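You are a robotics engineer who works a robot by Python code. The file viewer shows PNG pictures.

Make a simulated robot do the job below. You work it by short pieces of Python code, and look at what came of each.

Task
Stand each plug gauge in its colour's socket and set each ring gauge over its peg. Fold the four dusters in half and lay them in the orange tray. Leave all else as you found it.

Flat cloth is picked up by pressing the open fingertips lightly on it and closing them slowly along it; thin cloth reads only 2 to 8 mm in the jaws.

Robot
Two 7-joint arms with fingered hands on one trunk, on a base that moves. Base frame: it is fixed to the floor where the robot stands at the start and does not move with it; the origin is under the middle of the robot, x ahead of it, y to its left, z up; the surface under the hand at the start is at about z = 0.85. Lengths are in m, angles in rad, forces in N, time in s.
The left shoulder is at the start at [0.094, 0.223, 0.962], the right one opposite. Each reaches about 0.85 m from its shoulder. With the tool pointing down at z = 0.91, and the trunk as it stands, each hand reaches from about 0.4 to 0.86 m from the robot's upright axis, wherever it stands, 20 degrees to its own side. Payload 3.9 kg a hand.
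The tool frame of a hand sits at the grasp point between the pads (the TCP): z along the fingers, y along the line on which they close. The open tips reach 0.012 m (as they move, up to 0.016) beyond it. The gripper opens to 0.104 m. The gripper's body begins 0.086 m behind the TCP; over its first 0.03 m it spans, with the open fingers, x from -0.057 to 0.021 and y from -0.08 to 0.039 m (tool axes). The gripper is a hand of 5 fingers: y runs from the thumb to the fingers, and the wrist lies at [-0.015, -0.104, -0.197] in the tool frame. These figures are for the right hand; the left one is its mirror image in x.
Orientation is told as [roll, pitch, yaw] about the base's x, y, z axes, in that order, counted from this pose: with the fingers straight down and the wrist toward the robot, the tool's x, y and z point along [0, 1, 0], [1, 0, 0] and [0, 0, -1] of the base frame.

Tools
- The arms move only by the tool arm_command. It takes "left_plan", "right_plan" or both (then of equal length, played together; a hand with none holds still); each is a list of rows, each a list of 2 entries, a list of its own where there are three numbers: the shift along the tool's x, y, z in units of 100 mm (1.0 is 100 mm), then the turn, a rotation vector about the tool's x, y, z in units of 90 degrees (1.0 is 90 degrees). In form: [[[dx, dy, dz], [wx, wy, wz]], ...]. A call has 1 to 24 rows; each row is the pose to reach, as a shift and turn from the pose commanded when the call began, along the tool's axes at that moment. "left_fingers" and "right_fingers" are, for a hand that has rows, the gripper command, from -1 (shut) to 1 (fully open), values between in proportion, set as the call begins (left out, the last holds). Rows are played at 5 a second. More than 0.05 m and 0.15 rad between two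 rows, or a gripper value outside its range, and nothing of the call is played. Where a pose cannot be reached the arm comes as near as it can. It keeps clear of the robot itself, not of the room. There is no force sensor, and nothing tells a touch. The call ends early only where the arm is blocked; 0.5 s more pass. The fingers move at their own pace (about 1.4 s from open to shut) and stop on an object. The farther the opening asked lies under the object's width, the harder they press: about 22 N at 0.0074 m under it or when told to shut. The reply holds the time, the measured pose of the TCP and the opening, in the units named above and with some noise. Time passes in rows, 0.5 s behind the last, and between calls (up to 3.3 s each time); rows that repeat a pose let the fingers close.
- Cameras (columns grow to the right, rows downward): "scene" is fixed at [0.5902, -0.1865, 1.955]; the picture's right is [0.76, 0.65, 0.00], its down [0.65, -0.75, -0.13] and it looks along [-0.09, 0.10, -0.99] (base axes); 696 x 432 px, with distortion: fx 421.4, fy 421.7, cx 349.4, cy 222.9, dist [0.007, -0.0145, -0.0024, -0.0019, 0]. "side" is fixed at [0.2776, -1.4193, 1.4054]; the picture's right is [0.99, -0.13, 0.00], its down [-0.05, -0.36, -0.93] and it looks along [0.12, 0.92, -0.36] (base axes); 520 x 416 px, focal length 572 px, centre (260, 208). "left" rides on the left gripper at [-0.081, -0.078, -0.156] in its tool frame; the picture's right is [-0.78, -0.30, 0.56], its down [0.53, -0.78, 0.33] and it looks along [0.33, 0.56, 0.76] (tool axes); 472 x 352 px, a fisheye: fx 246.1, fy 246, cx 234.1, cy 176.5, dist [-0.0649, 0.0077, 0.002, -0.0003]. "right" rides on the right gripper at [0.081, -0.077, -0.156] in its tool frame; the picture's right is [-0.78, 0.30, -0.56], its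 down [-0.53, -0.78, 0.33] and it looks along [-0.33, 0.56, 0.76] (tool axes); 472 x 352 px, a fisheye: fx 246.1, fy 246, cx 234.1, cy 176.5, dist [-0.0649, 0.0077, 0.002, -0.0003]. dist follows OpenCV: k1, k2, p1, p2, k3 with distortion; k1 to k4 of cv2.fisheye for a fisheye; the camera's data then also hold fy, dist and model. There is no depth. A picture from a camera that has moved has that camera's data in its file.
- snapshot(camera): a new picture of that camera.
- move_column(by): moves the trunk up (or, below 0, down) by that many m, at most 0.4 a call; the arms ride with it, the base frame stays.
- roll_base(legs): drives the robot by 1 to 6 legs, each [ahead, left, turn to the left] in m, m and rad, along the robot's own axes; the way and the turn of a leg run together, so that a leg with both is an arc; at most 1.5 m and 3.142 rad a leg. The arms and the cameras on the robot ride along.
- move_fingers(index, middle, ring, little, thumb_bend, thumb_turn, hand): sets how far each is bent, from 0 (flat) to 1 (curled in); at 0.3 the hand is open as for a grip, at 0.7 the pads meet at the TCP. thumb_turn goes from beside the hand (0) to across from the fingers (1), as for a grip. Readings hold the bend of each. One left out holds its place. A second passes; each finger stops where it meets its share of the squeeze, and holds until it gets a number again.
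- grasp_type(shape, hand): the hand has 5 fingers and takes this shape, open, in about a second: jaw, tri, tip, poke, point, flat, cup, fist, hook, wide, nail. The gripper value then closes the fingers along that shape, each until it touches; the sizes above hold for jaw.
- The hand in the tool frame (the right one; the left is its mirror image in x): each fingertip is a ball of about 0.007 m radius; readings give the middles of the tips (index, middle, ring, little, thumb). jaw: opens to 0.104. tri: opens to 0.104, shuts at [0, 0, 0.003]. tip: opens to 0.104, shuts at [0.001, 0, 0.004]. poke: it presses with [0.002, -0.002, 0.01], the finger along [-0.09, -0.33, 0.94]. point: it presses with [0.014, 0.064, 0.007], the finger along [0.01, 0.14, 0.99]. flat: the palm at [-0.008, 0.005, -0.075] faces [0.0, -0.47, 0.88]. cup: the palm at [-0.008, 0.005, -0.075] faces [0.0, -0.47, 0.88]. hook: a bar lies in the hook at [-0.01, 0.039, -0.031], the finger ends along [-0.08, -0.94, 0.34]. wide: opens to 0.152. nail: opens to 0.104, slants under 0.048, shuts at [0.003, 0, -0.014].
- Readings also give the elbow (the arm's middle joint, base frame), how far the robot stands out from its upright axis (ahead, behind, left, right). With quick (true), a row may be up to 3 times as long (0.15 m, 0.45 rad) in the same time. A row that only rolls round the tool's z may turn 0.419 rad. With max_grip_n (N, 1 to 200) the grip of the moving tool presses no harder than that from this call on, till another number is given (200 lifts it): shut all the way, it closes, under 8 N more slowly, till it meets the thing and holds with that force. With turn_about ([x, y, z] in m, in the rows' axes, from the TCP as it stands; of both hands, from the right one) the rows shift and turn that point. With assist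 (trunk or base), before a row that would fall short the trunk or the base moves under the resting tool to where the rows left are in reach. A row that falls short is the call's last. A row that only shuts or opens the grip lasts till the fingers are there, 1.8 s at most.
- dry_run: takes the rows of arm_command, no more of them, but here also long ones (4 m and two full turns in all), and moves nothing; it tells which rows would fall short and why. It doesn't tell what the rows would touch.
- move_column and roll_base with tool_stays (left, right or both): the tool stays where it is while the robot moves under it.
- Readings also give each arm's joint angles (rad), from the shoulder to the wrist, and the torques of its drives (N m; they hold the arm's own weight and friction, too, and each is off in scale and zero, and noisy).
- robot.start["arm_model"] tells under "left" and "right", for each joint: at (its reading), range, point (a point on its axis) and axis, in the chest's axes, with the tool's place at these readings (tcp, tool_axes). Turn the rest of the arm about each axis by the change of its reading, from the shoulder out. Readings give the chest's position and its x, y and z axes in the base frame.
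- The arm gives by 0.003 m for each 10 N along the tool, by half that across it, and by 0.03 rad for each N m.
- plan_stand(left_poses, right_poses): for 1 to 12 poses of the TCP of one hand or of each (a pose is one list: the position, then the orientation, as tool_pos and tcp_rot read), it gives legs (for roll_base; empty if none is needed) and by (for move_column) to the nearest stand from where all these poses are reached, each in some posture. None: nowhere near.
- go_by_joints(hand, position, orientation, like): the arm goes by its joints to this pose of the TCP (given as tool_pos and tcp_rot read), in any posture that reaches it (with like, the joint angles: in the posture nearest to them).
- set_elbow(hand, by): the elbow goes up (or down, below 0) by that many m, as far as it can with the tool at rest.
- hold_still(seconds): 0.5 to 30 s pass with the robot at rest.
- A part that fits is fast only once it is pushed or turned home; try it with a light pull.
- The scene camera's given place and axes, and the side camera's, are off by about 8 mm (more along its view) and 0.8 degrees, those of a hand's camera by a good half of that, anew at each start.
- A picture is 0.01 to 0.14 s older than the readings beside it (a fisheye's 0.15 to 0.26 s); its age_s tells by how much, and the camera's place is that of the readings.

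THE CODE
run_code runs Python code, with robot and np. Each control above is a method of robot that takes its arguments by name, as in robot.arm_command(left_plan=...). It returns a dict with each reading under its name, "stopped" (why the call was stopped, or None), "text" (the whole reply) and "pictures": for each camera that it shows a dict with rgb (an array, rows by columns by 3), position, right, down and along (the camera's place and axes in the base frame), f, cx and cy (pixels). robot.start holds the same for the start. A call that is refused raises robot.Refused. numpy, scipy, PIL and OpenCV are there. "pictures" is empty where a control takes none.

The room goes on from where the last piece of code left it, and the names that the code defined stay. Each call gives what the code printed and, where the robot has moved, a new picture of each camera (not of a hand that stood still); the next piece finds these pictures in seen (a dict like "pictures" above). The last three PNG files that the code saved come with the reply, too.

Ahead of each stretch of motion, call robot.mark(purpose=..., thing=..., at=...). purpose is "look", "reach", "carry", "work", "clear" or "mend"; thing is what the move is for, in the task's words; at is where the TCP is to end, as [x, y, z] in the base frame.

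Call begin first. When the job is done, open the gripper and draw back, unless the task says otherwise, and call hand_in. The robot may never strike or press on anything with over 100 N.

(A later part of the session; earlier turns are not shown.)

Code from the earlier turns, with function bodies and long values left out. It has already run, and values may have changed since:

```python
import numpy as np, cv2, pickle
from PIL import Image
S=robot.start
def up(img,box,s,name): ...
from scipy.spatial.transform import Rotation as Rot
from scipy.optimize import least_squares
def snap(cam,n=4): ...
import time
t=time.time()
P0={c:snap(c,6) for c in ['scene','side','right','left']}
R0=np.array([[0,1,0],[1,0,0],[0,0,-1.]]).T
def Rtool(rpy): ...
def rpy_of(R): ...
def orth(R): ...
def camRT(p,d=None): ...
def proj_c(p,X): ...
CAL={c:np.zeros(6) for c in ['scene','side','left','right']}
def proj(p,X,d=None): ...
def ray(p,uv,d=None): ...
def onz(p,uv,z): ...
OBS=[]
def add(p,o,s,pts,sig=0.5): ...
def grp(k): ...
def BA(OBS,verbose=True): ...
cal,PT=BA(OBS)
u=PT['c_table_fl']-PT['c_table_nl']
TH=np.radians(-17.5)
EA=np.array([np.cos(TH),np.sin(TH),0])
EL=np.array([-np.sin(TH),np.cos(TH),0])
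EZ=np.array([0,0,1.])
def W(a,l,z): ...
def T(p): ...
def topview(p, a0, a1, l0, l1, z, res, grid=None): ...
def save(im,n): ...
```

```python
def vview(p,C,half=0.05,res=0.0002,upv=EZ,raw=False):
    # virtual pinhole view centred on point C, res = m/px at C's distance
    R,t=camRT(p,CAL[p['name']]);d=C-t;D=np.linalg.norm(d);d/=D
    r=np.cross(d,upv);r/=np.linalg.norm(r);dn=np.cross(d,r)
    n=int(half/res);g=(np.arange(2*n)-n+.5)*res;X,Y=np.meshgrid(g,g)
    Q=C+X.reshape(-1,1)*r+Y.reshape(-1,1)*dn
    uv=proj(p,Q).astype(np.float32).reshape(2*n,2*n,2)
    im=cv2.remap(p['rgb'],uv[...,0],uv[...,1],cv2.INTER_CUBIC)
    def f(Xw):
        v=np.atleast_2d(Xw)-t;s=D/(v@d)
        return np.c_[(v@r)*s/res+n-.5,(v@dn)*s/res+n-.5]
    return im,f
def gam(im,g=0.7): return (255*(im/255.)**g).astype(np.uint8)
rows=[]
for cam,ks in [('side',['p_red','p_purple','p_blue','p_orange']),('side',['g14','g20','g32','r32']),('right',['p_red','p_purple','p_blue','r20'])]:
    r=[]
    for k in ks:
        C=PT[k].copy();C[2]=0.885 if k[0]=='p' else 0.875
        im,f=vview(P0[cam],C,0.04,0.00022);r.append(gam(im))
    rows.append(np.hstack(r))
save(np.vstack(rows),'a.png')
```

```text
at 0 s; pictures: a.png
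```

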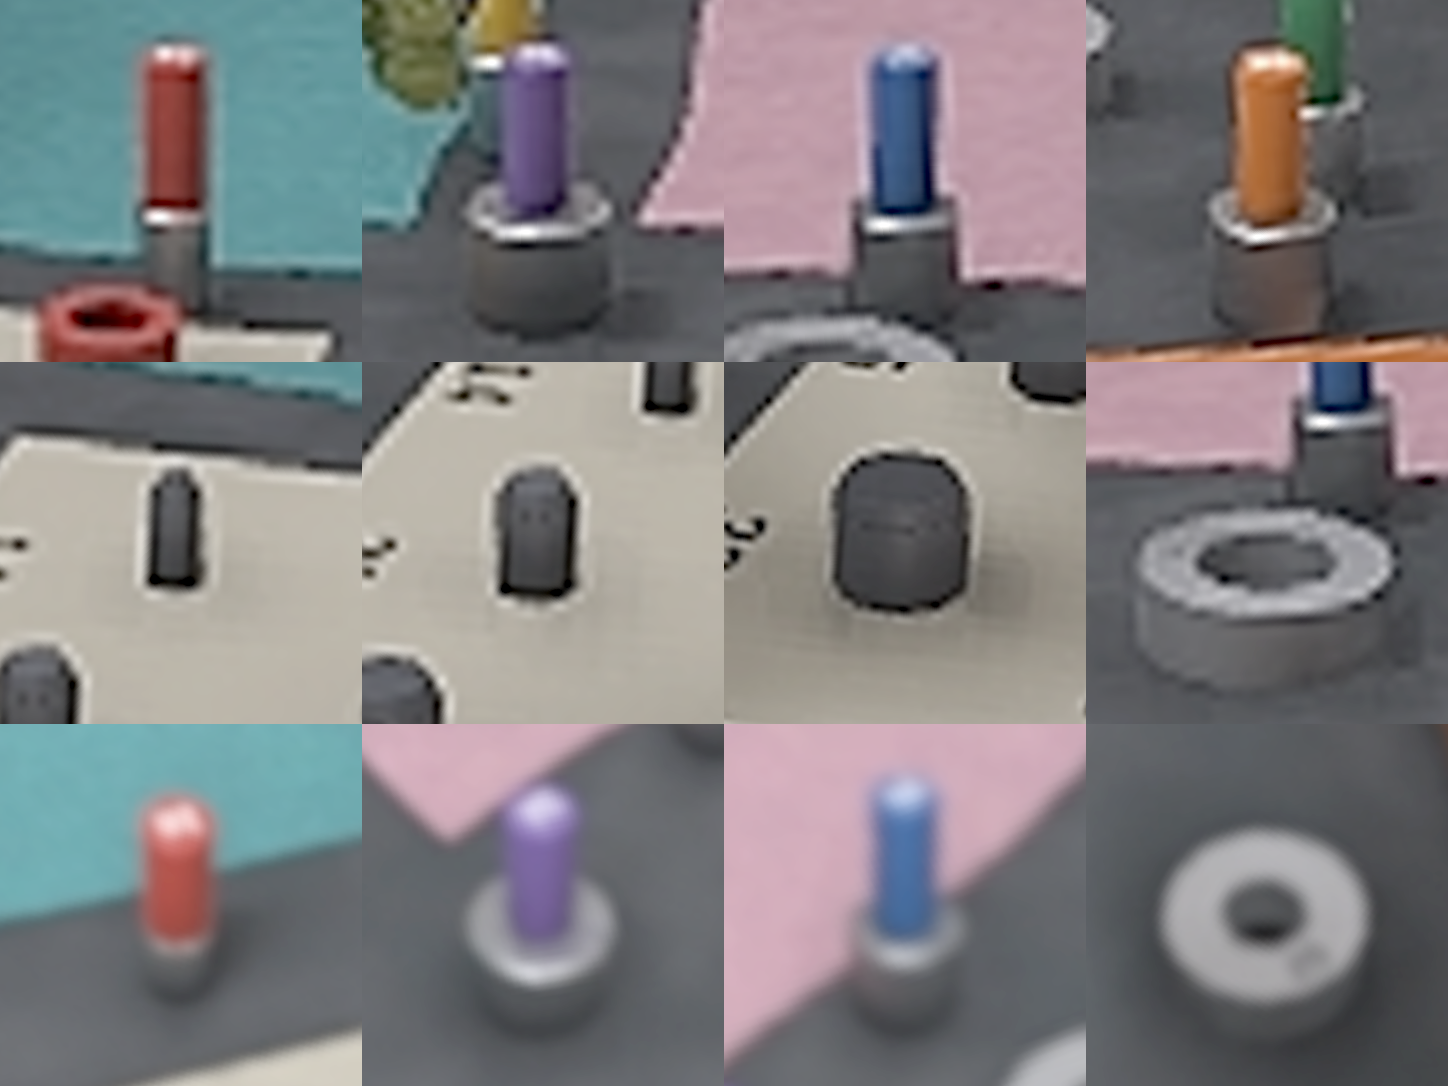

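```python
# wall corner: vertical line seen in scene, side, left
def px(o,s,X,Y): return np.array([(X+.5)/s-.5+o[0],(Y+.5)/s-.5+o[1]])
L=[]
for cam,uvs in [('scene',[px((270,30),4,1260,688),px((270,30),4,1398,650),(695,170)]),('side',[(406,150),(417,5)]),('left',[px((0,0),3,5,402),px((0,0),3,255,524)])]:
    for uv in uvs:
        t,v=ray(P0[cam],uv);v=v[0];n=np.array([-v[1],v[0]]);n/=np.linalg.norm(n);L.append((n,n@t[:2],cam))
A=np.array([l[0] for l in L]);b=np.array([l[1] for l in L]);c=np.linalg.lstsq(A,b,rcond=None)[0];print('corner',T(np.r_[c,0]),A@c-b)
AM=S['arm_model']
def fk(hand,q,rd,full=False):
    m=AM[hand];R=np.eye(3);t=np.zeros(3);pts=[];axs=[]
    for i in range(7):
        p=np.array(m['point'][i]);a=np.array(m['axis'][i]);a=a/np.linalg.norm(a)
        pts.append(R@p+t);axs.append(R@a)
        Ri=Rot.from_rotvec(a*(q[i]-m['at'][i])).as_matrix()
        t=t+R@(p-Ri@p);R=R@Ri
    C=orth(np.array(rd['chest axes']).T);c=np.array(rd['chest position'])
    tcp=C@(R@np.array(m['tcp'])+t)+c;Rt=C@R@orth(np.array(m['tool_axes']).T)
    if full: return tcp,Rt,np.array(pts)@C.T+c,np.array(axs)@C.T
    return tcp,Rt
for h in['left','right']:
    p,R,pts,_=fk(h,S[h+'_joint angles'],S,True);print(p,rpy_of(R),pts[3],S[h+'_elbow'])
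CMD={h:(np.array(S[h+'_tool_pos']),Rtool([0,0,0])) for h in['left','right']}
def row(h,p,R):
    p0,Rc=CMD[h];return [list(map(float,Rc.T@(p-p0)*10)),list(map(float,Rot.from_matrix(Rc.T@R).as_rotvec()/(np.pi/2)))]
def dry(h,poses):
    r=robot.dry_run(**{h+'_plan':[row(h,p,R) for p,R in poses]});return r['text']
def Ry(deg,pitch=0,roll=0): return Rtool(np.radians([roll,pitch,deg]))
for k in ['p_red','p_yellow','p_green','p_orange','p_blue','s_red','s_purple','g14','g20','g32']:
    for yaw in [-20,0,25]:
        p=PT[k].copy();p[2]=0.90 if k[0]!='g' else 0.88
        print(k,yaw,dry('right',[(p+0.07*EZ,Ry(yaw)),(p,Ry(yaw))]))
```

```text
, -0.214, 0.92], [0.36, -0.134, 0.899]]
p_red 0 every row is in reach
right fingertips at the last pose, as now bent (base frame): [[0.473, -0.148, 0.898], [0.474, -0.165, 0.897], [0.474, -0.182, 0.901], [0.472, -0.197, 0.92], [0.356, -0.154, 0.899]]
p_red 25 every row is in reach
right fingertips at the last pose, as now bent (base frame): [[0.465, -0.124, 0.898], [0.473, -0.139, 0.897], [0.481, -0.155, 0.901], [0.485, -0.169, 0.92], [0.362, -0.179, 0.899]]
p_yellow -20 right hand would fall short: row 1, 2 (row 1: joint 2 at its end (1 is at the shoulder); short by 0.01 m and 0.017 rad; another posture of the arm reaches the last pose; with assist the robot looks for a place from which the rows are in reach)
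right fingertips at the last pose, as now bent (base frame): [[0.584, -0.126, 0.898], [0.579, -0.142, 0.897], [0.573, -0.158, 0.901], [0.566, -0.172, 0.92], [0.472, -0.092, 0.899]]
p_yellow 0 every row is in reach
right fingertips at the last pose, as now bent (base frame): [[0.586, -0.106, 0.898], [0.587, -0.123, 0.897], [0.587, -0.14, 0.901], [0.585, -0.155, 0.92], [0.469, -0.112, 0.899]]
p_yellow 25 every row is in reach
right fingertips at the last pose, as now bent (base frame): [[0.578, -0.082, 0.898], [0.586, -0.097, 0.897], [0.593, -0.112, 0.901], [0.597, -0.127, 0.92], [0.474, -0.137, 0.899]]
p_green -20 every row is in reach
right fingertips at the last pose, as now bent (base frame): [[0.786, -0.407, 0.898], [0.781, -0.423, 0.897], [0.775, -0.439, 0.901], [0.768, -0.452, 0.92], [0.674, -0.372, 0.899]]
p_green 0 every row is in reach
right fingertips at the last pose, as now bent (base frame): [[0.787, -0.386, 0.898], [0.788, -0.403, 0.897], [0.788, -0.42, 0.901], [0.786, -0.435, 0.92], [0.67, -0.392, 0.899]]
p_green 25 right hand would fall short: row 1 (row 1: joint 2 at its end (1 is at the shoulder); short by 0.006 m and 0.017 rad; another posture of the arm reaches the last pose; with assist the robot looks for a place from which the rows are in reach)
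right fingertips at the last pose, as now bent (base frame): [[0.779, -0.362, 0.898], [0.787, -0.377, 0.897], [0.794, -0.393, 0.901], [0.799, -0.407, 0.92], [0.676, -0.417, 0.899]]
p_orange -20 every row is in reach
right fingertips at the last pose, as now bent (base frame): [[0.753, -0.456, 0.898], [0.748, -0.472, 0.897], [0.743, -0.488, 0.901], [0.736, -0.502, 0.92], [0.641, -0.421, 0.899]]
p_orange 0 every row is in reach
right fingertips at the last pose, as now bent (base frame): [[0.755, -0.436, 0.898], [0.756, -0.453, 0.897], [0.756, -0.47, 0.901], [0.754, -0.485, 0.92], [0.638, -0.442, 0.899]]
p_orange 25 every row is in reach
right fingertips at the last pose, as now bent (base frame): [[0.747, -0.412, 0.898], [0.755, -0.427, 0.897], [0.762, -0.442, 0.901], [0.767, -0.457, 0.92], [0.643, -0.467, 0.899]]
p_blue -20 every row is in reach
right fingertips at the last pose, as now bent (base frame): [[0.673, -0.219, 0.898], [0.668, -0.235, 0.897], [0.662, -0.251, 0.901], [0.655, -0.264, 0.92], [0.561, -0.184, 0.899]]
p_blue 0 every row is in reach
right fingertips at the last pose, as now bent (base frame): [[0.675, -0.198, 0.898], [0.676, -0.215, 0.897], [0.676, -0.232, 0.901], [0.674, -0.247, 0.92], [0.558, -0.204, 0.899]]
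p_blue 25 every row is in reach
right fingertips at the last pose, as now bent (base frame): [[0.667, -0.174, 0.898], [0.675, -0.189, 0.897], [0.682, -0.205, 0.901], [0.686, -0.219, 0.92], [0.563, -0.229, 0.899]]
s_red -20 every row is in reach
right fingertips at the last pose, as now bent (base frame): [[0.45, -0.241, 0.898], [0.445, -0.258, 0.897], [0.439, -0.273, 0.901], [0.432, -0.287, 0.92], [0.338, -0.207, 0.899]]
s_red 0 every row is in reach
right fingertips at the last pose, as now bent (base frame): [[0.451, -0.221, 0.898], [0.452, -0.238, 0.897], [0.452, -0.255, 0.901], [0.45, -0.27, 0.92], [0.334, -0.227, 0.899]]
s_red 25 every row is in reach
right fingertips at the last pose, as now bent (base frame): [[0.443, -0.197, 0.898], [0.451, -0.212, 0.897], [0.458, -0.227, 0.901], [0.463, -0.242, 0.92], [0.34, -0.252, 0.899]]
s_purple -20 every row is in reach
right fingertips at the last pose, as now bent (base frame): [[0.345, -0.573, 0.898], [0.34, -0.589, 0.897], [0.334, -0.605, 0.901], [0.327, -0.618, 0.92], [0.233, -0.538, 0.899]]
s_purple 0 every row is in reach
right fingertips at the last pose, as now bent (base frame): [[0.346, -0.552, 0.898], [0.347, -0.569, 0.897], [0.347, -0.586, 0.901], [0.345, -0.601, 0.92], [0.229, -0.558, 0.899]]
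s_purple 25 every row is in reach
right fingertips at the last pose, as now bent (base frame): [[0.338, -0.529, 0.898], [0.346, -0.543, 0.897], [0.353, -0.559, 0.901], [0.358, -0.573, 0.92], [0.235, -0.583, 0.899]]
g14 -20 right hand would fall short: row 1, 2 (row 1: joint 4 at its end (1 is at the shoulder); short by 0.052 m and 0.087 rad; the last pose is in reach with the trunk moved by -0.1 m; with assist the robot looks for a place from which the rows are in reach)
right fingertips at the last pose, as now bent (base frame): [[0.347, -0.237, 0.878], [0.342, -0.253, 0.877], [0.337, -0.269, 0.881], [0.33, -0.283, 0.9], [0.235, -0.203, 0.879]]
g14 0 right hand would fall short: row 1, 2 (row 1: joint 4 at its end (1 is at the shoulder); short by 0.041 m and 0.0 rad; the last pose is in reach with the trunk moved by -0.1 m; with assist the robot looks for a place from which the rows are in reach)
right fingertips at the last pose, as now bent (base frame): [[0.349, -0.217, 0.878], [0.35, -0.234, 0.877], [0.35, -0.251, 0.881], [0.348, -0.266, 0.9], [0.232, -0.223, 0.879]]
g14 25 right hand would fall short: row 1, 2 (row 1: joint 4 at its end (1 is at the shoulder); short by 0.018 m and 0.035 rad; the last pose is in reach with the trunk moved by -0.1 m; with assist the robot looks for a place from which the rows are in reach)
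right fingertips at the last pose, as now bent (base frame): [[0.341, -0.193, 0.878], [0.349, -0.208, 0.877], [0.356, -0.223, 0.881], [0.361, -0.238, 0.9], [0.237, -0.248, 0.879]]
g20 -20 right hand would fall short: row 1, 2 (row 1: joint 4, 6 at its end (1 is at the shoulder); short by 0.03 m and 0.07 rad; the last pose is in reach with the trunk moved by -0.1 m; with assist the robot looks for a place from which the rows are in reach)
right fingertips at the last pose, as now bent (base frame): [[0.318, -0.331, 0.878], [0.313, -0.347, 0.877], [0.307, -0.363, 0.881], [0.3, -0.376, 0.9], [0.206, -0.296, 0.879]]
g20 0 right hand would fall short: row 1, 2 (row 1: joint 4, 6 at its end (1 is at the shoulder); short by 0.012 m and 0.0 rad; the last pose is in reach with the trunk moved by -0.1 m; with assist the robot looks for a place from which the rows are in reach)
right fingertips at the last pose, as now bent (base frame): [[0.319, -0.31, 0.878], [0.32, -0.327, 0.877], [0.32, -0.344, 0.881], [0.318, -0.359, 0.9], [0.202, -0.316, 0.879]]
g20 25 right hand would fall short: row 2 (row 2: joint 4, 6 at its end (1 is at the shoulder); short by 0.044 m and 0.0 rad; the last pose is in reach with the trunk moved by -0.05 m; with assist the robot looks for a place from which the rows are in reach)
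right fingertips at the last pose, as now bent (base frame): [[0.311, -0.286, 0.878], [0.319, -0.301, 0.877], [0.326, -0.317, 0.881], [0.331, -0.331, 0.9], [0.207, -0.341, 0.879]]
g32 -20 every row is in reach
right fingertips at the last pose, as now bent (base frame): [[0.257, -0.524, 0.878], [0.253, -0.54, 0.877], [0.247, -0.556, 0.881], [0.24, -0.569, 0.9], [0.146, -0.489, 0.879]]
g32 0 every row is in reach
right fingertips at the last pose, as now bent (base frame): [[0.259, -0.503, 0.878], [0.26, -0.52, 0.877], [0.26, -0.537, 0.881], [0.258, -0.552, 0.9], [0.142, -0.509, 0.879]]
g32 25 every row is in reach
right fingertips at the last pose, as now bent (base frame): [[0.251, -0.479, 0.878], [0.259, -0.494, 0.877], [0.266, -0.51, 0.881], [0.271, -0.524, 0.9], [0.147, -0.534, 0.879]]
at 0 s; pictures: scene, side
```

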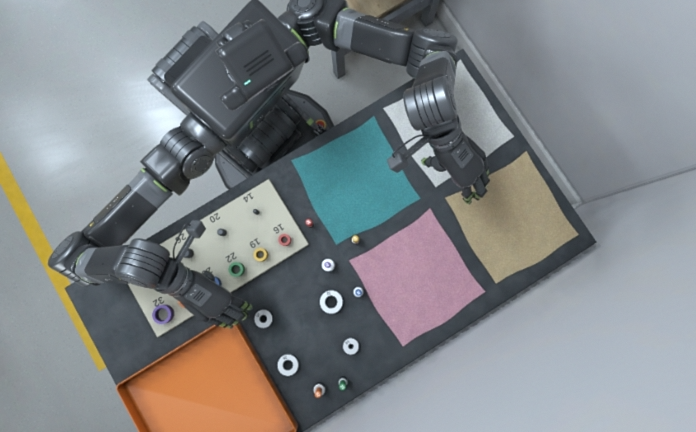

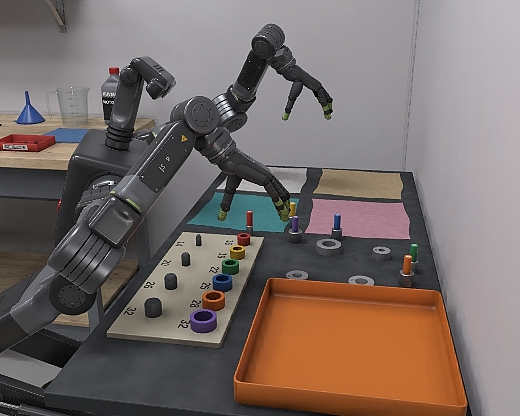

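```python
print('corner',T(np.r_[c,0]),A@c-b)
for h in['left','right']:
    p,R,pts,_=fk(h,S[h+'_joint angles'],S,True);print(p,rpy_of(R),pts[3],S[h+'_elbow'])
RNG=np.array(AM['right']['range'])
def ik(hand,p,R,rd,q0,wm=0.02):
    mid=RNG.mean(1);hw=(RNG[:,1]-RNG[:,0])/2
    def res(q):
        t,Rt=fk(hand,q,rd)
        return np.r_[(t-p)*100,Rot.from_matrix(Rt@R.T).as_rotvec()*20,wm*((q-mid)/hw)**5*3,0.01*(q-q0)]
    s=least_squares(res,np.clip(q0,RNG[:,0]+1e-3,RNG[:,1]-1e-3),bounds=(RNG[:,0],RNG[:,1]),max_nfev=60)
    t,Rt,pts,_=fk(hand,s.x,rd,True);m=np.minimum(s.x-RNG[:,0],RNG[:,1]-s.x)
    return s.x,np.linalg.norm(t-p),m.min(),m.argmin()+1,pts
q0=np.array(S['right_joint angles'])
for k in ['p_red','p_yellow','p_green','p_orange','p_blue','s_red','s_green','s_purple','g14','g20','g26']:
    o=k+' '
    for yaw in [-20,0,20,40]:
        p=PT[k].copy();p[2]=0.91 if k[0]!='g' else 0.88
        q,e,m,j,pts=ik('right',p,Ry(yaw),S,q0);o+='| %d: e%.3f m%.2f j%d ez%.2f '%(yaw,e,m,j,pts[3][2])
    print(o)
poses=[list(np.r_[PT[k][:2],0.88 if k[0] in'gr' else .92,0,0,0.1]) for k in ['g14','g20','g32','r14','r26','r32']]
print(robot.plan_stand(right_poses=poses)['text'])
poses=[list(np.r_[PT[k][:2],0.88 if k[0] in'gr' else .92,0,0,0.1]) for k in ['g14','g20','g32','r14','r26','p_green','p_orange','p_yellow']]
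print(robot.plan_stand(right_poses=poses)['text'])
```

```text
corner [0.8726 1.0082 0.    ] [-0.0079 -0.0012  0.0059  0.0042 -0.0022  0.003  -0.0017]
[0.6002 0.0881 1.0876] [-0.0016 -0.0021  0.0004] [0.3997 0.286  1.0625] [0.3994, 0.2834, 1.0615]
[ 0.3925 -0.3919  0.999 ] [-0.0014 -0.0012 -0.0001] [ 0.1016 -0.5485  1.0037] [0.1026, -0.5471, 1.0047]
p_red | -20: e0.000 m0.15 j4 ez1.15 | 0: e0.000 m0.11 j4 ez1.14 | 20: e0.000 m0.13 j4 ez1.14 | 40: e0.000 m0.20 j4 ez1.12 
p_yellow | -20: e0.000 m0.00 j2 ez1.09 | 0: e0.000 m0.10 j2 ez1.11 | 20: e0.000 m0.16 j2 ez1.13 | 40: e0.000 m0.22 j2 ez1.10 
p_green | -20: e0.000 m0.12 j2 ez1.08 | 0: e0.000 m0.12 j2 ez1.09 | 20: e0.000 m0.13 j2 ez1.06 | 40: e0.003 m0.00 j2 ez1.03 
p_orange | -20: e0.000 m0.21 j2 ez1.10 | 0: e0.000 m0.22 j2 ez1.10 | 20: e0.000 m0.22 j2 ez1.07 | 40: e0.000 m0.07 j2 ez1.04 
p_blue | -20: e0.000 m0.11 j2 ez1.10 | 0: e0.000 m0.15 j2 ez1.12 | 20: e0.000 m0.20 j2 ez1.12 | 40: e0.000 m0.22 j2 ez1.11 
s_red | -20: e0.000 m0.04 j4 ez1.15 | 0: e0.000 m0.04 j4 ez1.12 | 20: e0.000 m0.09 j4 ez1.08 | 40: e0.000 m0.18 j4 ez1.06 
s_green | -20: e0.000 m0.03 j4 ez0.96 | 0: e0.000 m0.09 j4 ez0.93 | 20: e0.000 m0.19 j4 ez0.92 | 40: e0.000 m0.31 j4 ez0.92 
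s_purple | -20: e0.000 m0.27 j6 ez0.89 | 0: e0.000 m0.28 j6 ez0.89 | 20: e0.000 m0.23 j6 ez0.90 | 40: e0.000 m0.14 j6 ez0.92 
g14 | -20: e0.042 m0.00 j4 ez1.24 | 0: e0.043 m0.00 j4 ez1.23 | 20: e0.036 m0.00 j4 ez1.22 | 40: e0.023 m0.00 j4 ez0.96 
g20 | -20: e0.042 m0.00 j4 ez1.17 | 0: e0.032 m0.00 j4 ez0.87 | 20: e0.018 m0.00 j4 ez0.86 | 40: e0.002 m0.00 j4 ez0.87 
g26 | -20: e0.012 m0.00 j4 ez0.96 | 0: e0.000 m0.02 j4 ez0.86 | 20: e0.000 m0.13 j4 ez0.86 | 40: e0.000 m0.24 j4 ez0.87 
legs: []
by: -0.1
legs: []
by: -0.1
at 0 s; pictures: scene, side
```

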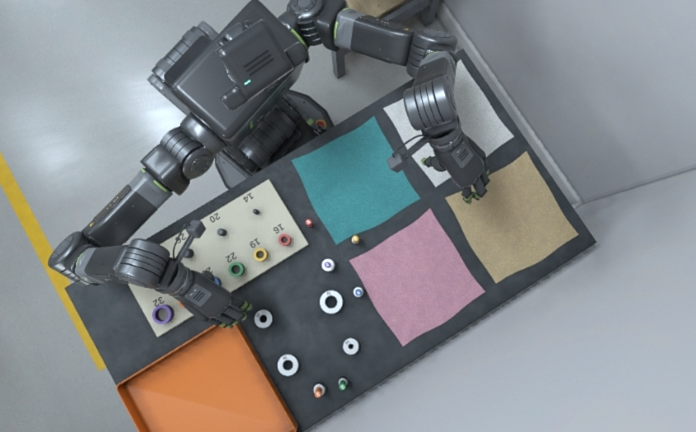

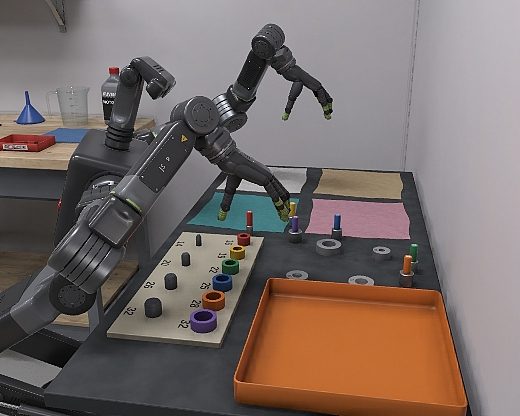

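```python
from scipy.spatial.transform import Slerp
LOG=[];RD={k:v for k,v in S.items() if k!='pictures'}
def gw(w): return float(np.clip(2*w/0.104-1,-1,1))
def dense(start,wps,blend=0.03):
    P=[start[0]]+[np.array(w[0],float) for w in wps];Q=[start[1]]+[w[1] for w in wps]
    d=[max(np.linalg.norm(P[i+1]-P[i]),Rot.from_matrix(Q[i].T@Q[i+1]).magnitude()/3,1e-6) for i in range(len(P)-1)]
    s=np.r_[0,np.cumsum(d)];P=np.array(P);n=400;ss=np.linspace(0,s[-1],n)
    X=np.c_[[np.interp(ss,s,P[:,i]) for i in range(3)]].T
    V=np.array([Rot.from_matrix(Q[0].T@q).as_rotvec() for q in Q]);V=np.c_[[np.interp(ss,s,V[:,i]) for i in range(3)]].T
    Y=np.c_[X,V];k=int(min(blend/s[-1]*n,n//3))
    if len(P)>2 and k>1:
        Yp=np.r_[2*Y[0]-Y[k:0:-1],Y,2*Y[-1]-Y[-2:-k-2:-1]];w=np.hanning(2*k+1);w/=w.sum()
        Y=np.c_[[np.convolve(Yp[:,i],w,'valid') for i in range(6)]].T
    return ss,Y,Q[0]
def prof(L,v,v0,v1,acc):
    st=[];x=0;c=v0
    while x<L-1e-9:
        c=min(c,v,np.sqrt(v1*v1+2*acc*max(L-x-v1,0)));st.append(c);x+=c;c+=acc
    st=np.array(st);return np.cumsum(st)/st.sum()
def sample(start,wps,v=0.04,v0=0.012,v1=0.008,acc=0.012,blend=0.03,fr=None):
    ss,Y,Q0=dense(start,wps,blend)
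    if fr is None: fr=prof(ss[-1],v,v0,v1,acc)
    Z=np.c_[[np.interp(fr*ss[-1],ss,Y[:,i]) for i in range(6)]].T
    return [(z[:3],Q0@Rot.from_rotvec(z[3:]).as_matrix()) for z in Z]
def upd(r):
    global RD,LAST
    LAST=r;RD={k:v for k,v in r.items() if k!='pictures'};LOG.append(RD)
def meas(h): return np.array(RD[h+'_tool_pos']),Rtool(RD[h+'_tcp_rot'])
def play(plans,grip={},quiet=False,**kw):
    a={}
    for h,ps in plans.items():
        a[h+'_plan']=[row(h,p,R) for p,R in ps]
        if h in grip: a[h+'_fingers']=gw(grip[h])
    r=robot.arm_command(**a,**kw);upd(r)
    for h,ps in plans.items():
        CMD[h]=(np.array(ps[-1][0]),ps[-1][1]);p,R=meas(h)
        if not quiet: print(h,'n',len(ps),'pos',p,'err mm',((p-CMD[h][0])*1000).round(1),'rot err',np.degrees(Rot.from_matrix(R@CMD[h][1].T).as_rotvec()).round(2),'w',RD[h+'_gripper_width'],'elbow',T(np.array(RD[h+'_elbow'])).round(3))
    if r['stopped']:
        print('STOPPED',r['stopped'])
        for h in plans: CMD[h]=meas(h)
    return r
def go(h,wps,w=None,hold=0,v=0.04,v0=0.012,v1=0.008,acc=0.012,blend=0.03,check=True,**kw):
    ps=sample(CMD[h],wps,v,v0,v1,acc,blend);ps+=[ps[-1]]*hold
    assert len(ps)<=24,len(ps)
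    if check:
        t=dry(h,ps)
        if 'every row is in reach' not in t: print(t[:400]);raise Exception('reach')
    return play({h:ps},{} if w is None else {h:w},**kw)
def mark(p,t,at): robot.mark(purpose=p,thing=t,at=[float(round(x,4)) for x in at])
def look(cam,n=3):
    p=snap(cam,n);p['name']=cam;p['rd']=RD;return p
YAW=8
Rg=Ry(YAW)
tgt=PT['p_red']-Rg@np.array([-0.0025,0,0]);tgt[2]=0.95
mark('reach','red plug gauge',tgt)
go('right',[(np.r_[tgt[:2]+[0,-0.03],0.975],Rg),(tgt,Rg)],w=0.045)
print(LAST['text'])
V1=look('right');print(V1['position'],LAST['pictures']['right']['position'])
```

```text
right n 9 pos [ 0.4144 -0.1525  0.9483] err mm [-0.9  1.1 -1.7] rot err [-0.04 -0.12 -0.04] w 0.0453 elbow [ 0.28  -0.368  1.203]
clock: 3.0
left_tool_pos: [0.6022, 0.0878, 1.0856]
left_tcp_rot: [0.002, 0.003, 0.0]
left_gripper_width: 0.1036
left_shape: jaw
left_bend: [0.3, 0.3, 0.3, 0.3, 0.3, 0.97]
left_fingertips: [[-0.0055, 0.0581, 0.0026], [0.0113, 0.0586, 0.0045], [0.0278, 0.0593, -0.0003], [0.0426, 0.0564, -0.0193], [-0.0001, -0.0594, 0.0014]]
left_joint angles: [2.147, 0.239, -0.852, 1.283, 0.995, -2.014, 0.777]
left_joint torques: [19.26, 0.81, 4.08, -0.13, -0.33, 0.71, -0.27]
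left_elbow: [0.4015, 0.2876, 1.0614]
right_tool_pos: [0.4144, -0.1525, 0.9483]
right_tcp_rot: [-0.001, -0.002, 0.139]
right_gripper_width: 0.0453
right_shape: jaw
right_bend: [0.53, 0.53, 0.52, 0.53, 0.52, 1.0]
right_fingertips: [[0.0058, 0.0302, 0.0038], [-0.0114, 0.029, 0.0044], [-0.0275, 0.0316, -0.0006], [-0.0421, 0.0319, -0.0113], [-0.0003, -0.0294, 0.0032]]
right_joint angles: [0.103, 2.393, 0.806, 2.318, 1.859, -1.004, 1.176]
right_joint torques: [6.29, 5.42, 3.41, -5.84, -0.75, 0.43, 0.1]
right_elbow: [0.1562, -0.435, 1.2028]
right joints allow a turn about the tool's z of: [0.873, -2.793]
trunk travel left (down, up): [-0.1, 0.291]
robot x, y, heading: [0.0009, 0.002, -0.002]
stands out: [0.678, 0.446, 0.365, 0.513]
chest position: [0.0584, -0.0001, 0.9724]
chest axes: [[0.9548, 0.0002, -0.2973], [0.0, 1.0, 0.0007], [0.2973, -0.0006, 0.9548]]
Traceback (most recent call last):
  File "code8", line 59, in <module>
    V1=look('right');print(V1['position'],LAST['pictures']['right']['position'])
                                          ~~~~~~~~~~~~~~~~^^^^^^^^^
KeyError: 'right'
at 3 s; pictures: scene, right, side
```

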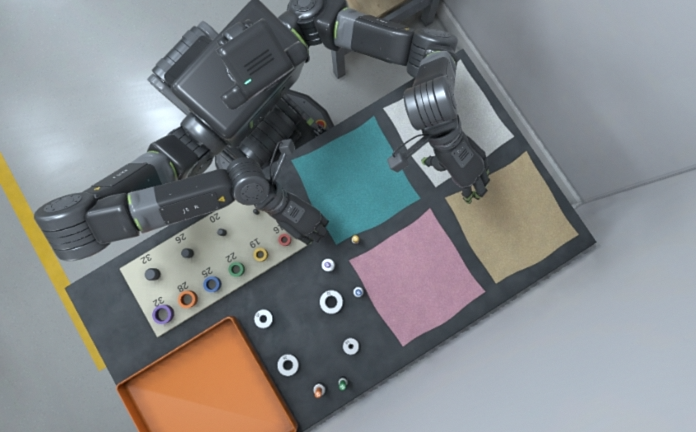

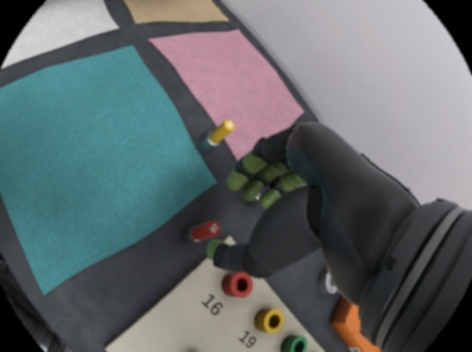

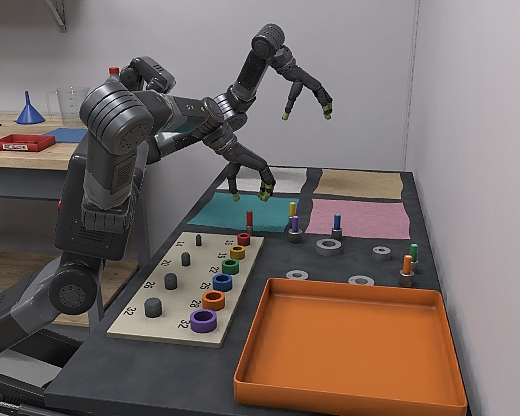

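```python
V1['name']='right'
print(V1['position'],seen['right']['position'],V1['along'],seen['right']['along'])
def camtool(p,rd,h='right'):
    R,t=camRT(p);pp=np.array(rd[h+'_tool_pos']);Rt=Rtool(rd[h+'_tcp_rot']);return Rt.T@(t-pp),Rt.T@R
print(camtool(P0['right'],S));print(camtool(V1,RD))
def overlay(p,pts,s=3,box=None,curves=[],g=0.8):
    box=box or (0,0,p['rgb'].shape[1],p['rgb'].shape[0]);x0,y0,x1,y1=box
    im=gam(cv2.resize(p['rgb'][y0:y1,x0:x1],None,fx=s,fy=s,interpolation=cv2.INTER_CUBIC),g).copy()
    f=lambda X:(proj(p,X)-[x0,y0]+.5)*s-.5
    for X in pts:
        q=f(X)[0]
        if np.abs(q).max()<5000: cv2.drawMarker(im,(int(round(q[0])),int(round(q[1]))),(255,0,0),cv2.MARKER_CROSS,9,1)
    for c in curves:
        for q in f(c): 
            if np.abs(q).max()<5000: cv2.circle(im,(int(round(q[0])),int(round(q[1]))),1,(0,255,0),-1)
    return im
def tips(h,rd=None):
    rd=rd or RD;return np.array(rd[h+'_fingertips'])@Rtool(rd[h+'_tcp_rot']).T+np.array(rd[h+'_tool_pos'])
save(overlay(V1,list(PT.values())+list(tips('right'))),'a.png')
V1s=look('side',4);V1c=look('scene',4)
save(overlay(V1s,list(PT.values())+list(tips('right')),7,(170,140,350,280)),'b.png')
save(overlay(V1c,list(PT.values())+list(tips('right')),6,(110,170,350,345)),'c.png')
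```

```text
[ 0.3269 -0.0833  1.1053] [ 0.3269 -0.0833  1.1053] [ 0.5981 -0.2545 -0.76  ] [ 0.5981 -0.2545 -0.76  ]
(array([ 0.0823, -0.0783, -0.1562]), array([[-0.7765, -0.536 , -0.3313],
       [ 0.2978, -0.7755,  0.5567],
       [-0.5553,  0.3337,  0.7618]]))
(array([ 0.0805, -0.0768, -0.1572]), array([[-0.7769, -0.5336, -0.3341],
       [ 0.2951, -0.7774,  0.5555],
       [-0.5562,  0.333 ,  0.7614]]))
at 3 s; pictures: a.png, b.png, c.png
```

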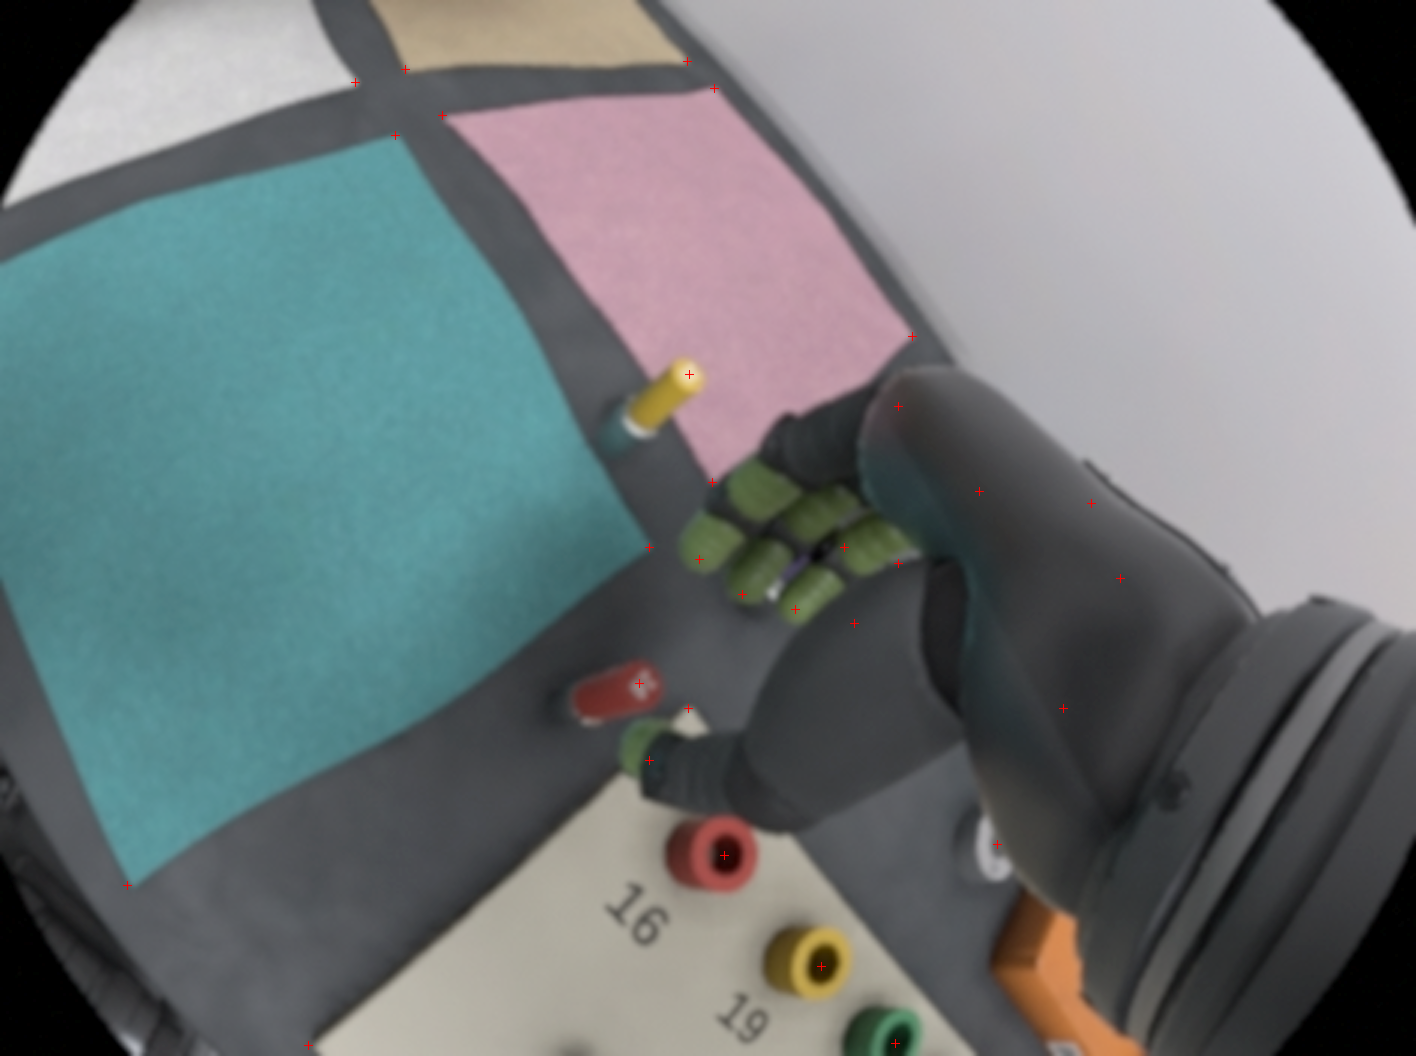

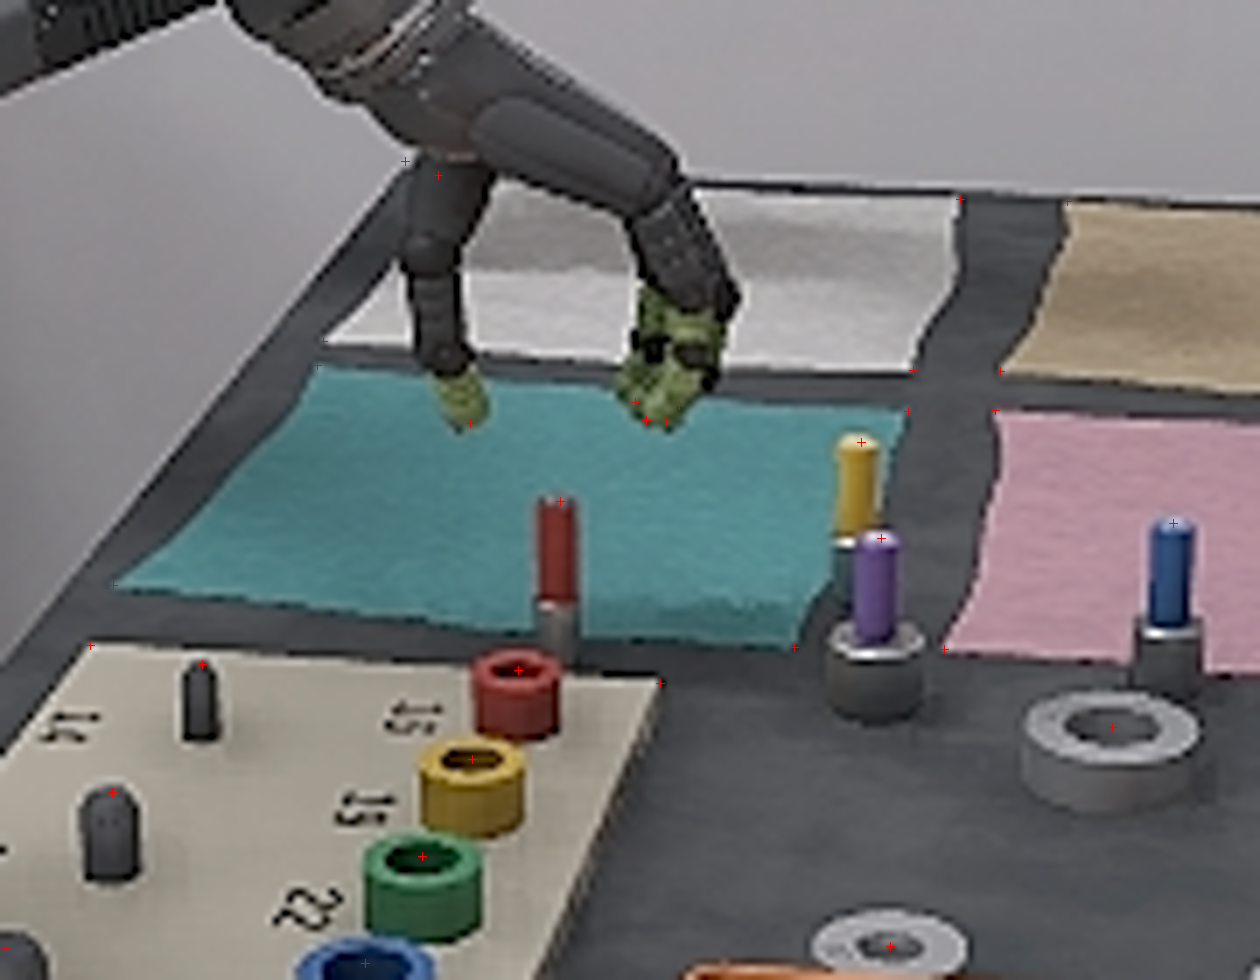

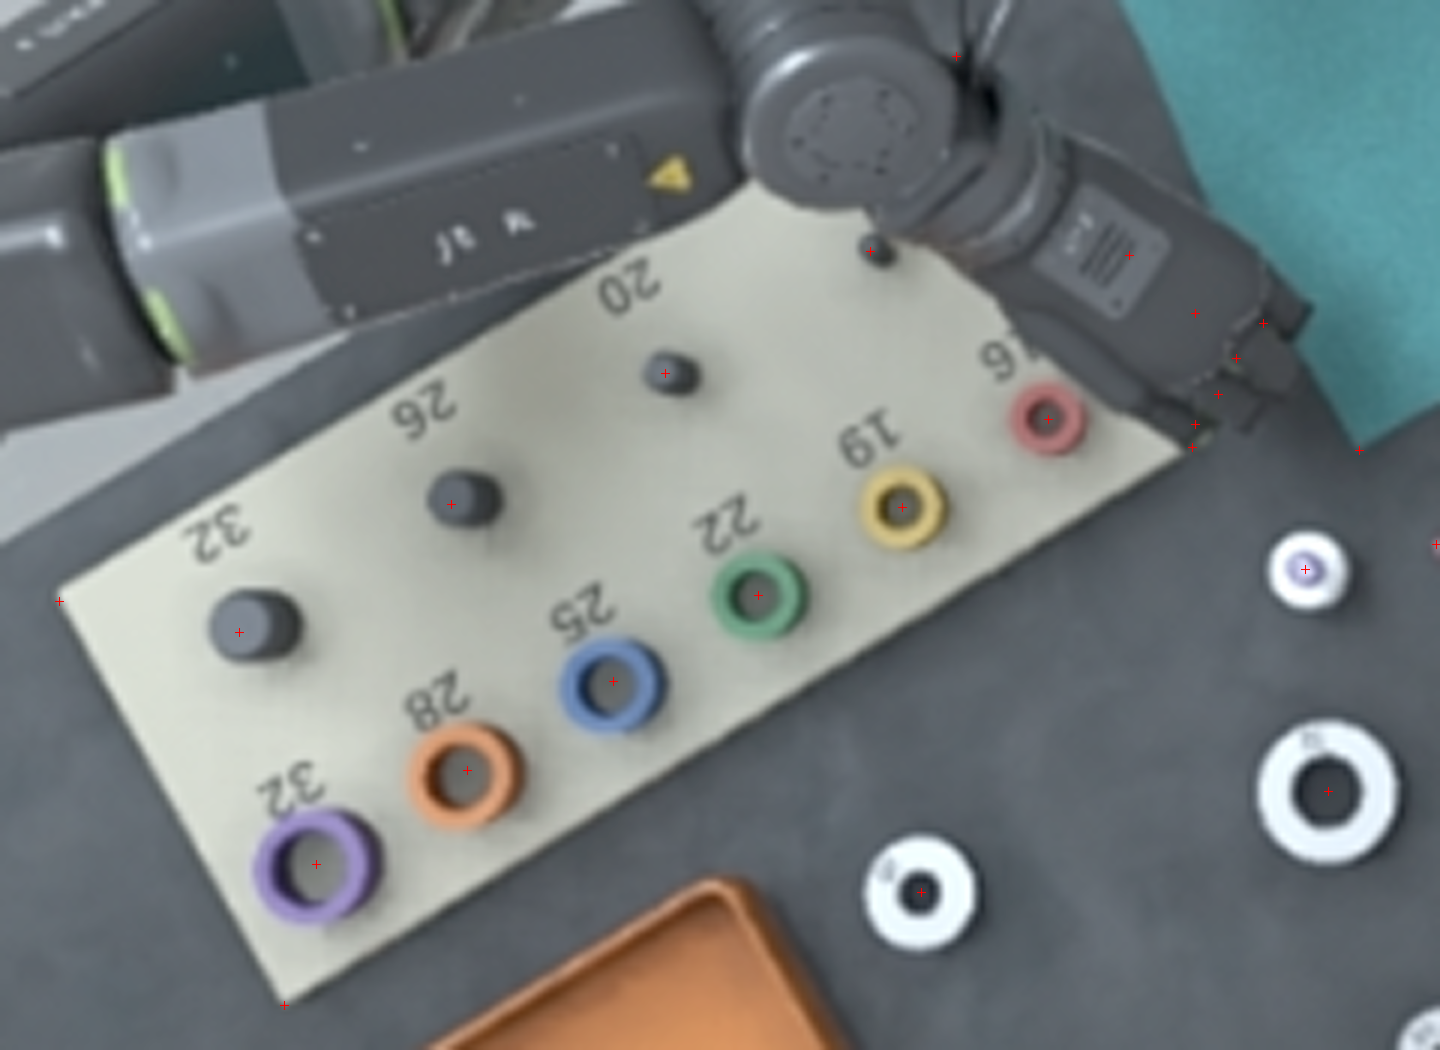

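```python
pl=look('left',1);print(pl['position'],P0['left']['position'],pl['along'],P0['left']['along'])
add(V1,(0,0),3,dict(c_teal_nr=(132,887),c_teal_fr=(652,546),c_teal_fl=(398,135),c_white_fr=(358,84),c_tan_nr=(408,72),c_tan_fr=(690,63),c_pink_nl=(445,117),c_pink_fl=(716,89),c_pink_fr=(914,336),c_pink_nr=(714,484),b_nl=(311,1045),p_red=(643,683),p_yellow=(690,374),s_red=(725,855),s_yellow=(823,965),s_green=(897,1042)),0.7)
add(V1c,(110,170),6,dict(g32=(238,626),g26=(452,498),g20=(664,372),g14=(872,248),s_blue=(612,685),s_orange=(465,775),b_nr=(55,594)),0.4)
FIX=[]
def addfix(p,o,s,X,uv,sig): FIX.append((p,X,px(o,s,*uv),sig))
tp=tips('right')
addfix(V1,(0,0),3,tp[0],(704,547),1.5);addfix(V1,(0,0),3,tp[1],(751,580),1.5);addfix(V1,(0,0),3,tp[4],(645,749),1.5);addfix(V1,(0,0),3,tp[2],(802,600),1.5)
addfix(V1s,(170,140),7,tp[4],(466,411),0.7);addfix(V1s,(170,140),7,tp[1],(650,410),1)
tp=tips('right',S)
addfix(P0['side'],(180,180),6,tp[4],(250,226),0.7);addfix(P0['side'],(180,180),6,tp[1],(628,230),1)
addfix(P0['right'],(0,0),3,tp[4],(614,856),1.5);addfix(P0['right'],(0,0),3,tp[0],(734,470),1.5);addfix(P0['right'],(0,0),3,tp[1],(775,502),1.5)
tp=tips('left',S)
addfix(P0['left'],(0,0),3,tp[0],(664,490),1.5);addfix(P0['left'],(0,0),3,tp[1],(621,521),1.5);addfix(P0['left'],(0,0),3,tp[2],(574,542),1.5);addfix(P0['left'],(0,0),3,tp[4],(788,884),1.5)
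def BA(OBS,verbose=True):
    names=sorted(set(o[1] for o in OBS));cams=['scene','side','left','right'];groups=sorted(set(grp(k) for k in names))
    z0=dict(c=.85,s=.88,b=.858,p=.912,r=.866,g=.888)
    x0=list(np.concatenate([CAL[c] for c in cams]))+[z0.get(g,.85) for g in groups]
    for k in names:
        o=[o for o in OBS if o[1]==k][0];x0+=list(onz(o[0],o[2],z0.get(grp(k),.85))[0,:2])
    byp={}
    for o in OBS: byp.setdefault(id(o[0]),[]).append(o)
    def un(x):
        cal={c:x[6*i:6*i+6] for i,c in enumerate(cams)};zz={g:x[24+i] for i,g in enumerate(groups)};b=24+len(groups)
        return cal,{k:np.array([x[b+2*i],x[b+2*i+1],zz[grp(k)]]) for i,k in enumerate(names)}
    def res(x):
        cal,pts=un(x);r=[]
        for os_ in byp.values():
            p=os_[0][0];r.append(((proj(p,np.array([pts[o[1]] for o in os_]),cal[p['name']])-np.array([o[2] for o in os_]))/np.array([o[3] for o in os_])[:,None]).ravel())
        for p,X,uv,sg in FIX: r.append((proj(p,X,cal[p['name']])[0]-uv)/sg)
        for c in cams:
            s=1 if c in('scene','side') else .55
            r.append(cal[c]/(s*np.array([.005,.005,.01,.008,.008,.008])))
        return np.concatenate(r)
    s=least_squares(res,np.array(x0),x_scale=0.01,loss='soft_l1',f_scale=2)
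    cal,pts=un(s.x)
    if verbose:
        for os_ in byp.values():
            p=os_[0][0];e=proj(p,np.array([pts[o[1]] for o in os_]),cal[p['name']])-np.array([o[2] for o in os_]);n=np.linalg.norm(e,axis=1)
            print(p['name'],'rms',np.sqrt((n**2).mean()).round(2),'worst',os_[n.argmax()][1],n.max().round(2))
        print([(p['name'][:2],(proj(p,X,cal[p['name']])[0]-uv).round(1).tolist()) for p,X,uv,sg in FIX])
    return cal,pts
cal,PT=BA(OBS);CAL.update(cal)
for c in CAL:print(c,CAL[c])
for k in PT:
    if k[0]!='c' or 'table' in k:print(k,PT[k],T(PT[k])[:2])
```

```text
[0.5253 0.0074 1.2411] [0.5237 0.0056 1.2403] [ 0.5555  0.334  -0.7616] [ 0.5537  0.3355 -0.7622]
scene rms 0.32 worst g14 0.78
side rms 0.4 worst c_tan_fl 0.74
right rms 0.64 worst g14 1.25
left rms 0.45 worst c_teal_fr 0.64
right rms 0.37 worst c_tan_nr 0.77
scene rms 0.36 worst s_orange 0.5
[('ri', [-1.3, 0.7]), ('ri', [-2.4, 1.4]), ('ri', [1.5, 0.7]), ('ri', [-1.6, -0.1]), ('si', [0.9, 0.7]), ('si', [-0.3, 0.4]), ('si', [1.1, -0.3]), ('si', [-0.6, -0.7]), ('ri', [3.4, 0.5]), ('ri', [0.6, 2.3]), ('ri', [0.6, 0.9]), ('le', [-0.9, 0.3]), ('le', [0.6, 0.4]), ('le', [0.0, 0.6]), ('le', [-2.9, -0.1])]
scene [-0.0059 -0.0001  0.0275 -0.0085 -0.0099  0.004 ]
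side [-0.0036  0.0029  0.001   0.006  -0.0018  0.0044]
left [-0.0014 -0.0012  0.0023  0.0053  0.0077 -0.0029]
right [-0.0002  0.005  -0.0003 -0.0009  0.0054 -0.0021]
b_fl [ 0.4428 -0.2006  0.8621] [ 0.4827 -0.0582]
b_fr [ 0.3111 -0.6176  0.8621] [ 0.4825 -0.4955]
b_nl [ 0.254  -0.1403  0.8621] [ 0.2844 -0.0574]
b_nr [ 0.1225 -0.5588  0.8621] [ 0.2848 -0.4961]
c_table_fl [0.9949 0.2798 0.8532] [0.8647 0.566 ]
c_table_nl [0.4104 0.4671 0.8532] [0.2509 0.5689]
g14 [ 0.2903 -0.2259  0.889 ] [ 0.3448 -0.1281]
g20 [ 0.2603 -0.3195  0.889 ] [ 0.3444 -0.2264]
g26 [ 0.2297 -0.4146  0.889 ] [ 0.3437 -0.3264]
g32 [ 0.1996 -0.5098  0.889 ] [ 0.3437 -0.4262]
p_blue [ 0.6151 -0.2084  0.9133] [ 0.6493 -0.0138]
p_green [ 0.7267 -0.3958  0.9133] [ 0.8121 -0.1589]
p_orange [ 0.6945 -0.4449  0.9133] [ 0.7961 -0.2155]
p_purple [ 0.5159 -0.2074  0.9133] [ 0.5544 -0.0426]
p_red [ 0.4145 -0.1586  0.9133] [ 0.443  -0.0266]
p_yellow [ 0.5265 -0.1158  0.9133] [0.5369 0.0478]
r14 [ 0.6868 -0.3201  0.8691] [ 0.7513 -0.0987]
r20 [ 0.4802 -0.4109  0.8691] [ 0.5816 -0.2475]
r26 [ 0.6001 -0.4543  0.8691] [ 0.709  -0.2528]
r32 [ 0.5802 -0.271   0.8691] [ 0.6349 -0.084 ]
s_blue [ 0.3289 -0.4281  0.8831] [ 0.4424 -0.3094]
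s_green [ 0.3501 -0.3626  0.8831] [ 0.4429 -0.2406]
s_orange [ 0.3081 -0.4938  0.8831] [ 0.4423 -0.3782]
s_purple [ 0.2873 -0.5602  0.8831] [ 0.4424 -0.4479]
s_red [ 0.3922 -0.2305  0.8831] [ 0.4433 -0.1019]
s_yellow [ 0.3708 -0.2974  0.8831] [ 0.4431 -0.1721]
at 3 s; pictures: none, as the robot has not moved
```

```python
a1=camtool(P0['right'],S);a2=camtool(V1,RD);a3=camtool(P0['left'],S,'left');a4=camtool(pl,RD,'left')
MT={'right':(np.array([0.081,-0.077,-0.156]),orth(a1[1]+a2[1])),'left':(np.array([-0.081,-0.078,-0.156]),orth(a3[1]+a4[1]))}
def tie(p,rd):
    h=p['name'];pp=np.array(rd[h+'_tool_pos']);Rt=Rtool(rd[h+'_tcp_rot']);R=Rt@MT[h][1]
    p['raw']=(p['position'],p['right'],p['down'],p['along'])
    p['position']=pp+Rt@MT[h][0];p['right'],p['down'],p['along']=R.T;p['rd']=rd;p['tcp']=(pp,Rt)
tie(P0['right'],S);tie(P0['left'],S);tie(V1,RD)
def look(cam,n=3):
    p=snap(cam,n);p['name']=cam;p['rd']=RD
    if cam in MT: tie(p,RD)
    return p
cal,PT=BA(OBS);CAL.update(cal)
for c in CAL:print(c,CAL[c])
for k in ['p_red','s_red','c_table_fl','p_green']:print(k,PT[k])
print(onz(V1,px((0,0),3,643,683),PT['p_red'][2]))
```

```text
scene rms 0.32 worst g14 0.73
side rms 0.4 worst s_purple 0.75
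right rms 0.63 worst g14 1.13
left rms 0.51 worst r14 0.93
right rms 0.37 worst c_tan_nr 0.78
scene rms 0.34 worst s_orange 0.48
[('ri', [-0.0, 0.3]), ('ri', [-1.3, 1.1]), ('ri', [2.5, -0.2]), ('ri', [-0.6, -0.3]), ('si', [1.0, 0.1]), ('si', [-0.4, -0.1]), ('si', [0.9, -1.0]), ('si', [-1.4, -1.3]), ('ri', [0.7, -0.1]), ('ri', [-1.3, 2.2]), ('ri', [-1.3, 0.7]), ('le', [0.2, 0.1]), ('le', [1.8, 0.2]), ('le', [1.1, 0.2]), ('le', [-2.0, -0.3])]
scene [-0.004  -0.0002  0.0203 -0.0086 -0.0111  0.0005]
side [ 0.0012  0.0029 -0.0101  0.0049 -0.0052  0.0036]
left [ 0.0001 -0.0001  0.0027  0.0012  0.0035 -0.0045]
right [ 0.0002  0.0052 -0.0019 -0.0005  0.0047 -0.0066]
p_red [ 0.4145 -0.1588  0.9117]
s_red [ 0.3922 -0.2314  0.8817]
c_table_fl [0.9982 0.2853 0.8507]
p_green [ 0.7302 -0.3971  0.9117]
[[ 0.4144 -0.1588  0.9117]]
at 3 s; pictures: none, as the robot has not moved
```

```python
def rebase(h,k=1.0):
    p,R=meas(h);p0,Rc=CMD[h]
    CMD[h]=(p0+k*(p-p0),Rc@Rot.from_rotvec(k*Rot.from_matrix(Rc.T@R).as_rotvec()).as_matrix())
CMD['right']=(CMD['right'][0]+0.8*(meas('right')[0]-CMD['right'][0]),CMD['right'][1])
GOFF=np.array([-0.0025,0.0005,0]);ZG=0.900
tgt=PT['p_red']-Rg@GOFF;tgt[2]=ZG
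mark('reach','red plug gauge',tgt)
go('right',[(np.r_[tgt[:2],0.93],Rg),(tgt,Rg)],v=0.02,v1=0.005,acc=0.006,blend=0.01)
V2=look('right');V2s=look('side')
def circ(C,r,n=40,ax=EZ):
    e1=np.cross(ax,[0,1,0.]);e1/=np.linalg.norm(e1);e2=np.cross(ax,e1);t=np.linspace(0,2*np.pi,n,endpoint=False)
    return C+r*(np.cos(t)[:,None]*e1+np.sin(t)[:,None]*e2)
b=np.r_[PT['p_red'][:2],0.85]
cv=[circ(b,.0075),circ(b+.024*EZ,.0075),circ(b+.06*EZ,.0075),circ(PT['s_red'],.015)]
save(overlay(V2,list(tips('right'))+[PT['p_red']],7,(150,140,330,310),cv),'a.png')
save(overlay(V2s,list(tips('right'))+[PT['p_red']],10,(205,175,305,255),cv),'b.png')
```

```text
right n 4 pos [ 0.4145 -0.1554  0.9029] err mm [0.9 0.9 2.9] rot err [-0.04 -0.12 -0.04] w 0.0453 elbow [ 0.304 -0.37   1.188]
at 4 s; pictures: scene, right, side, a.png, b.png
```

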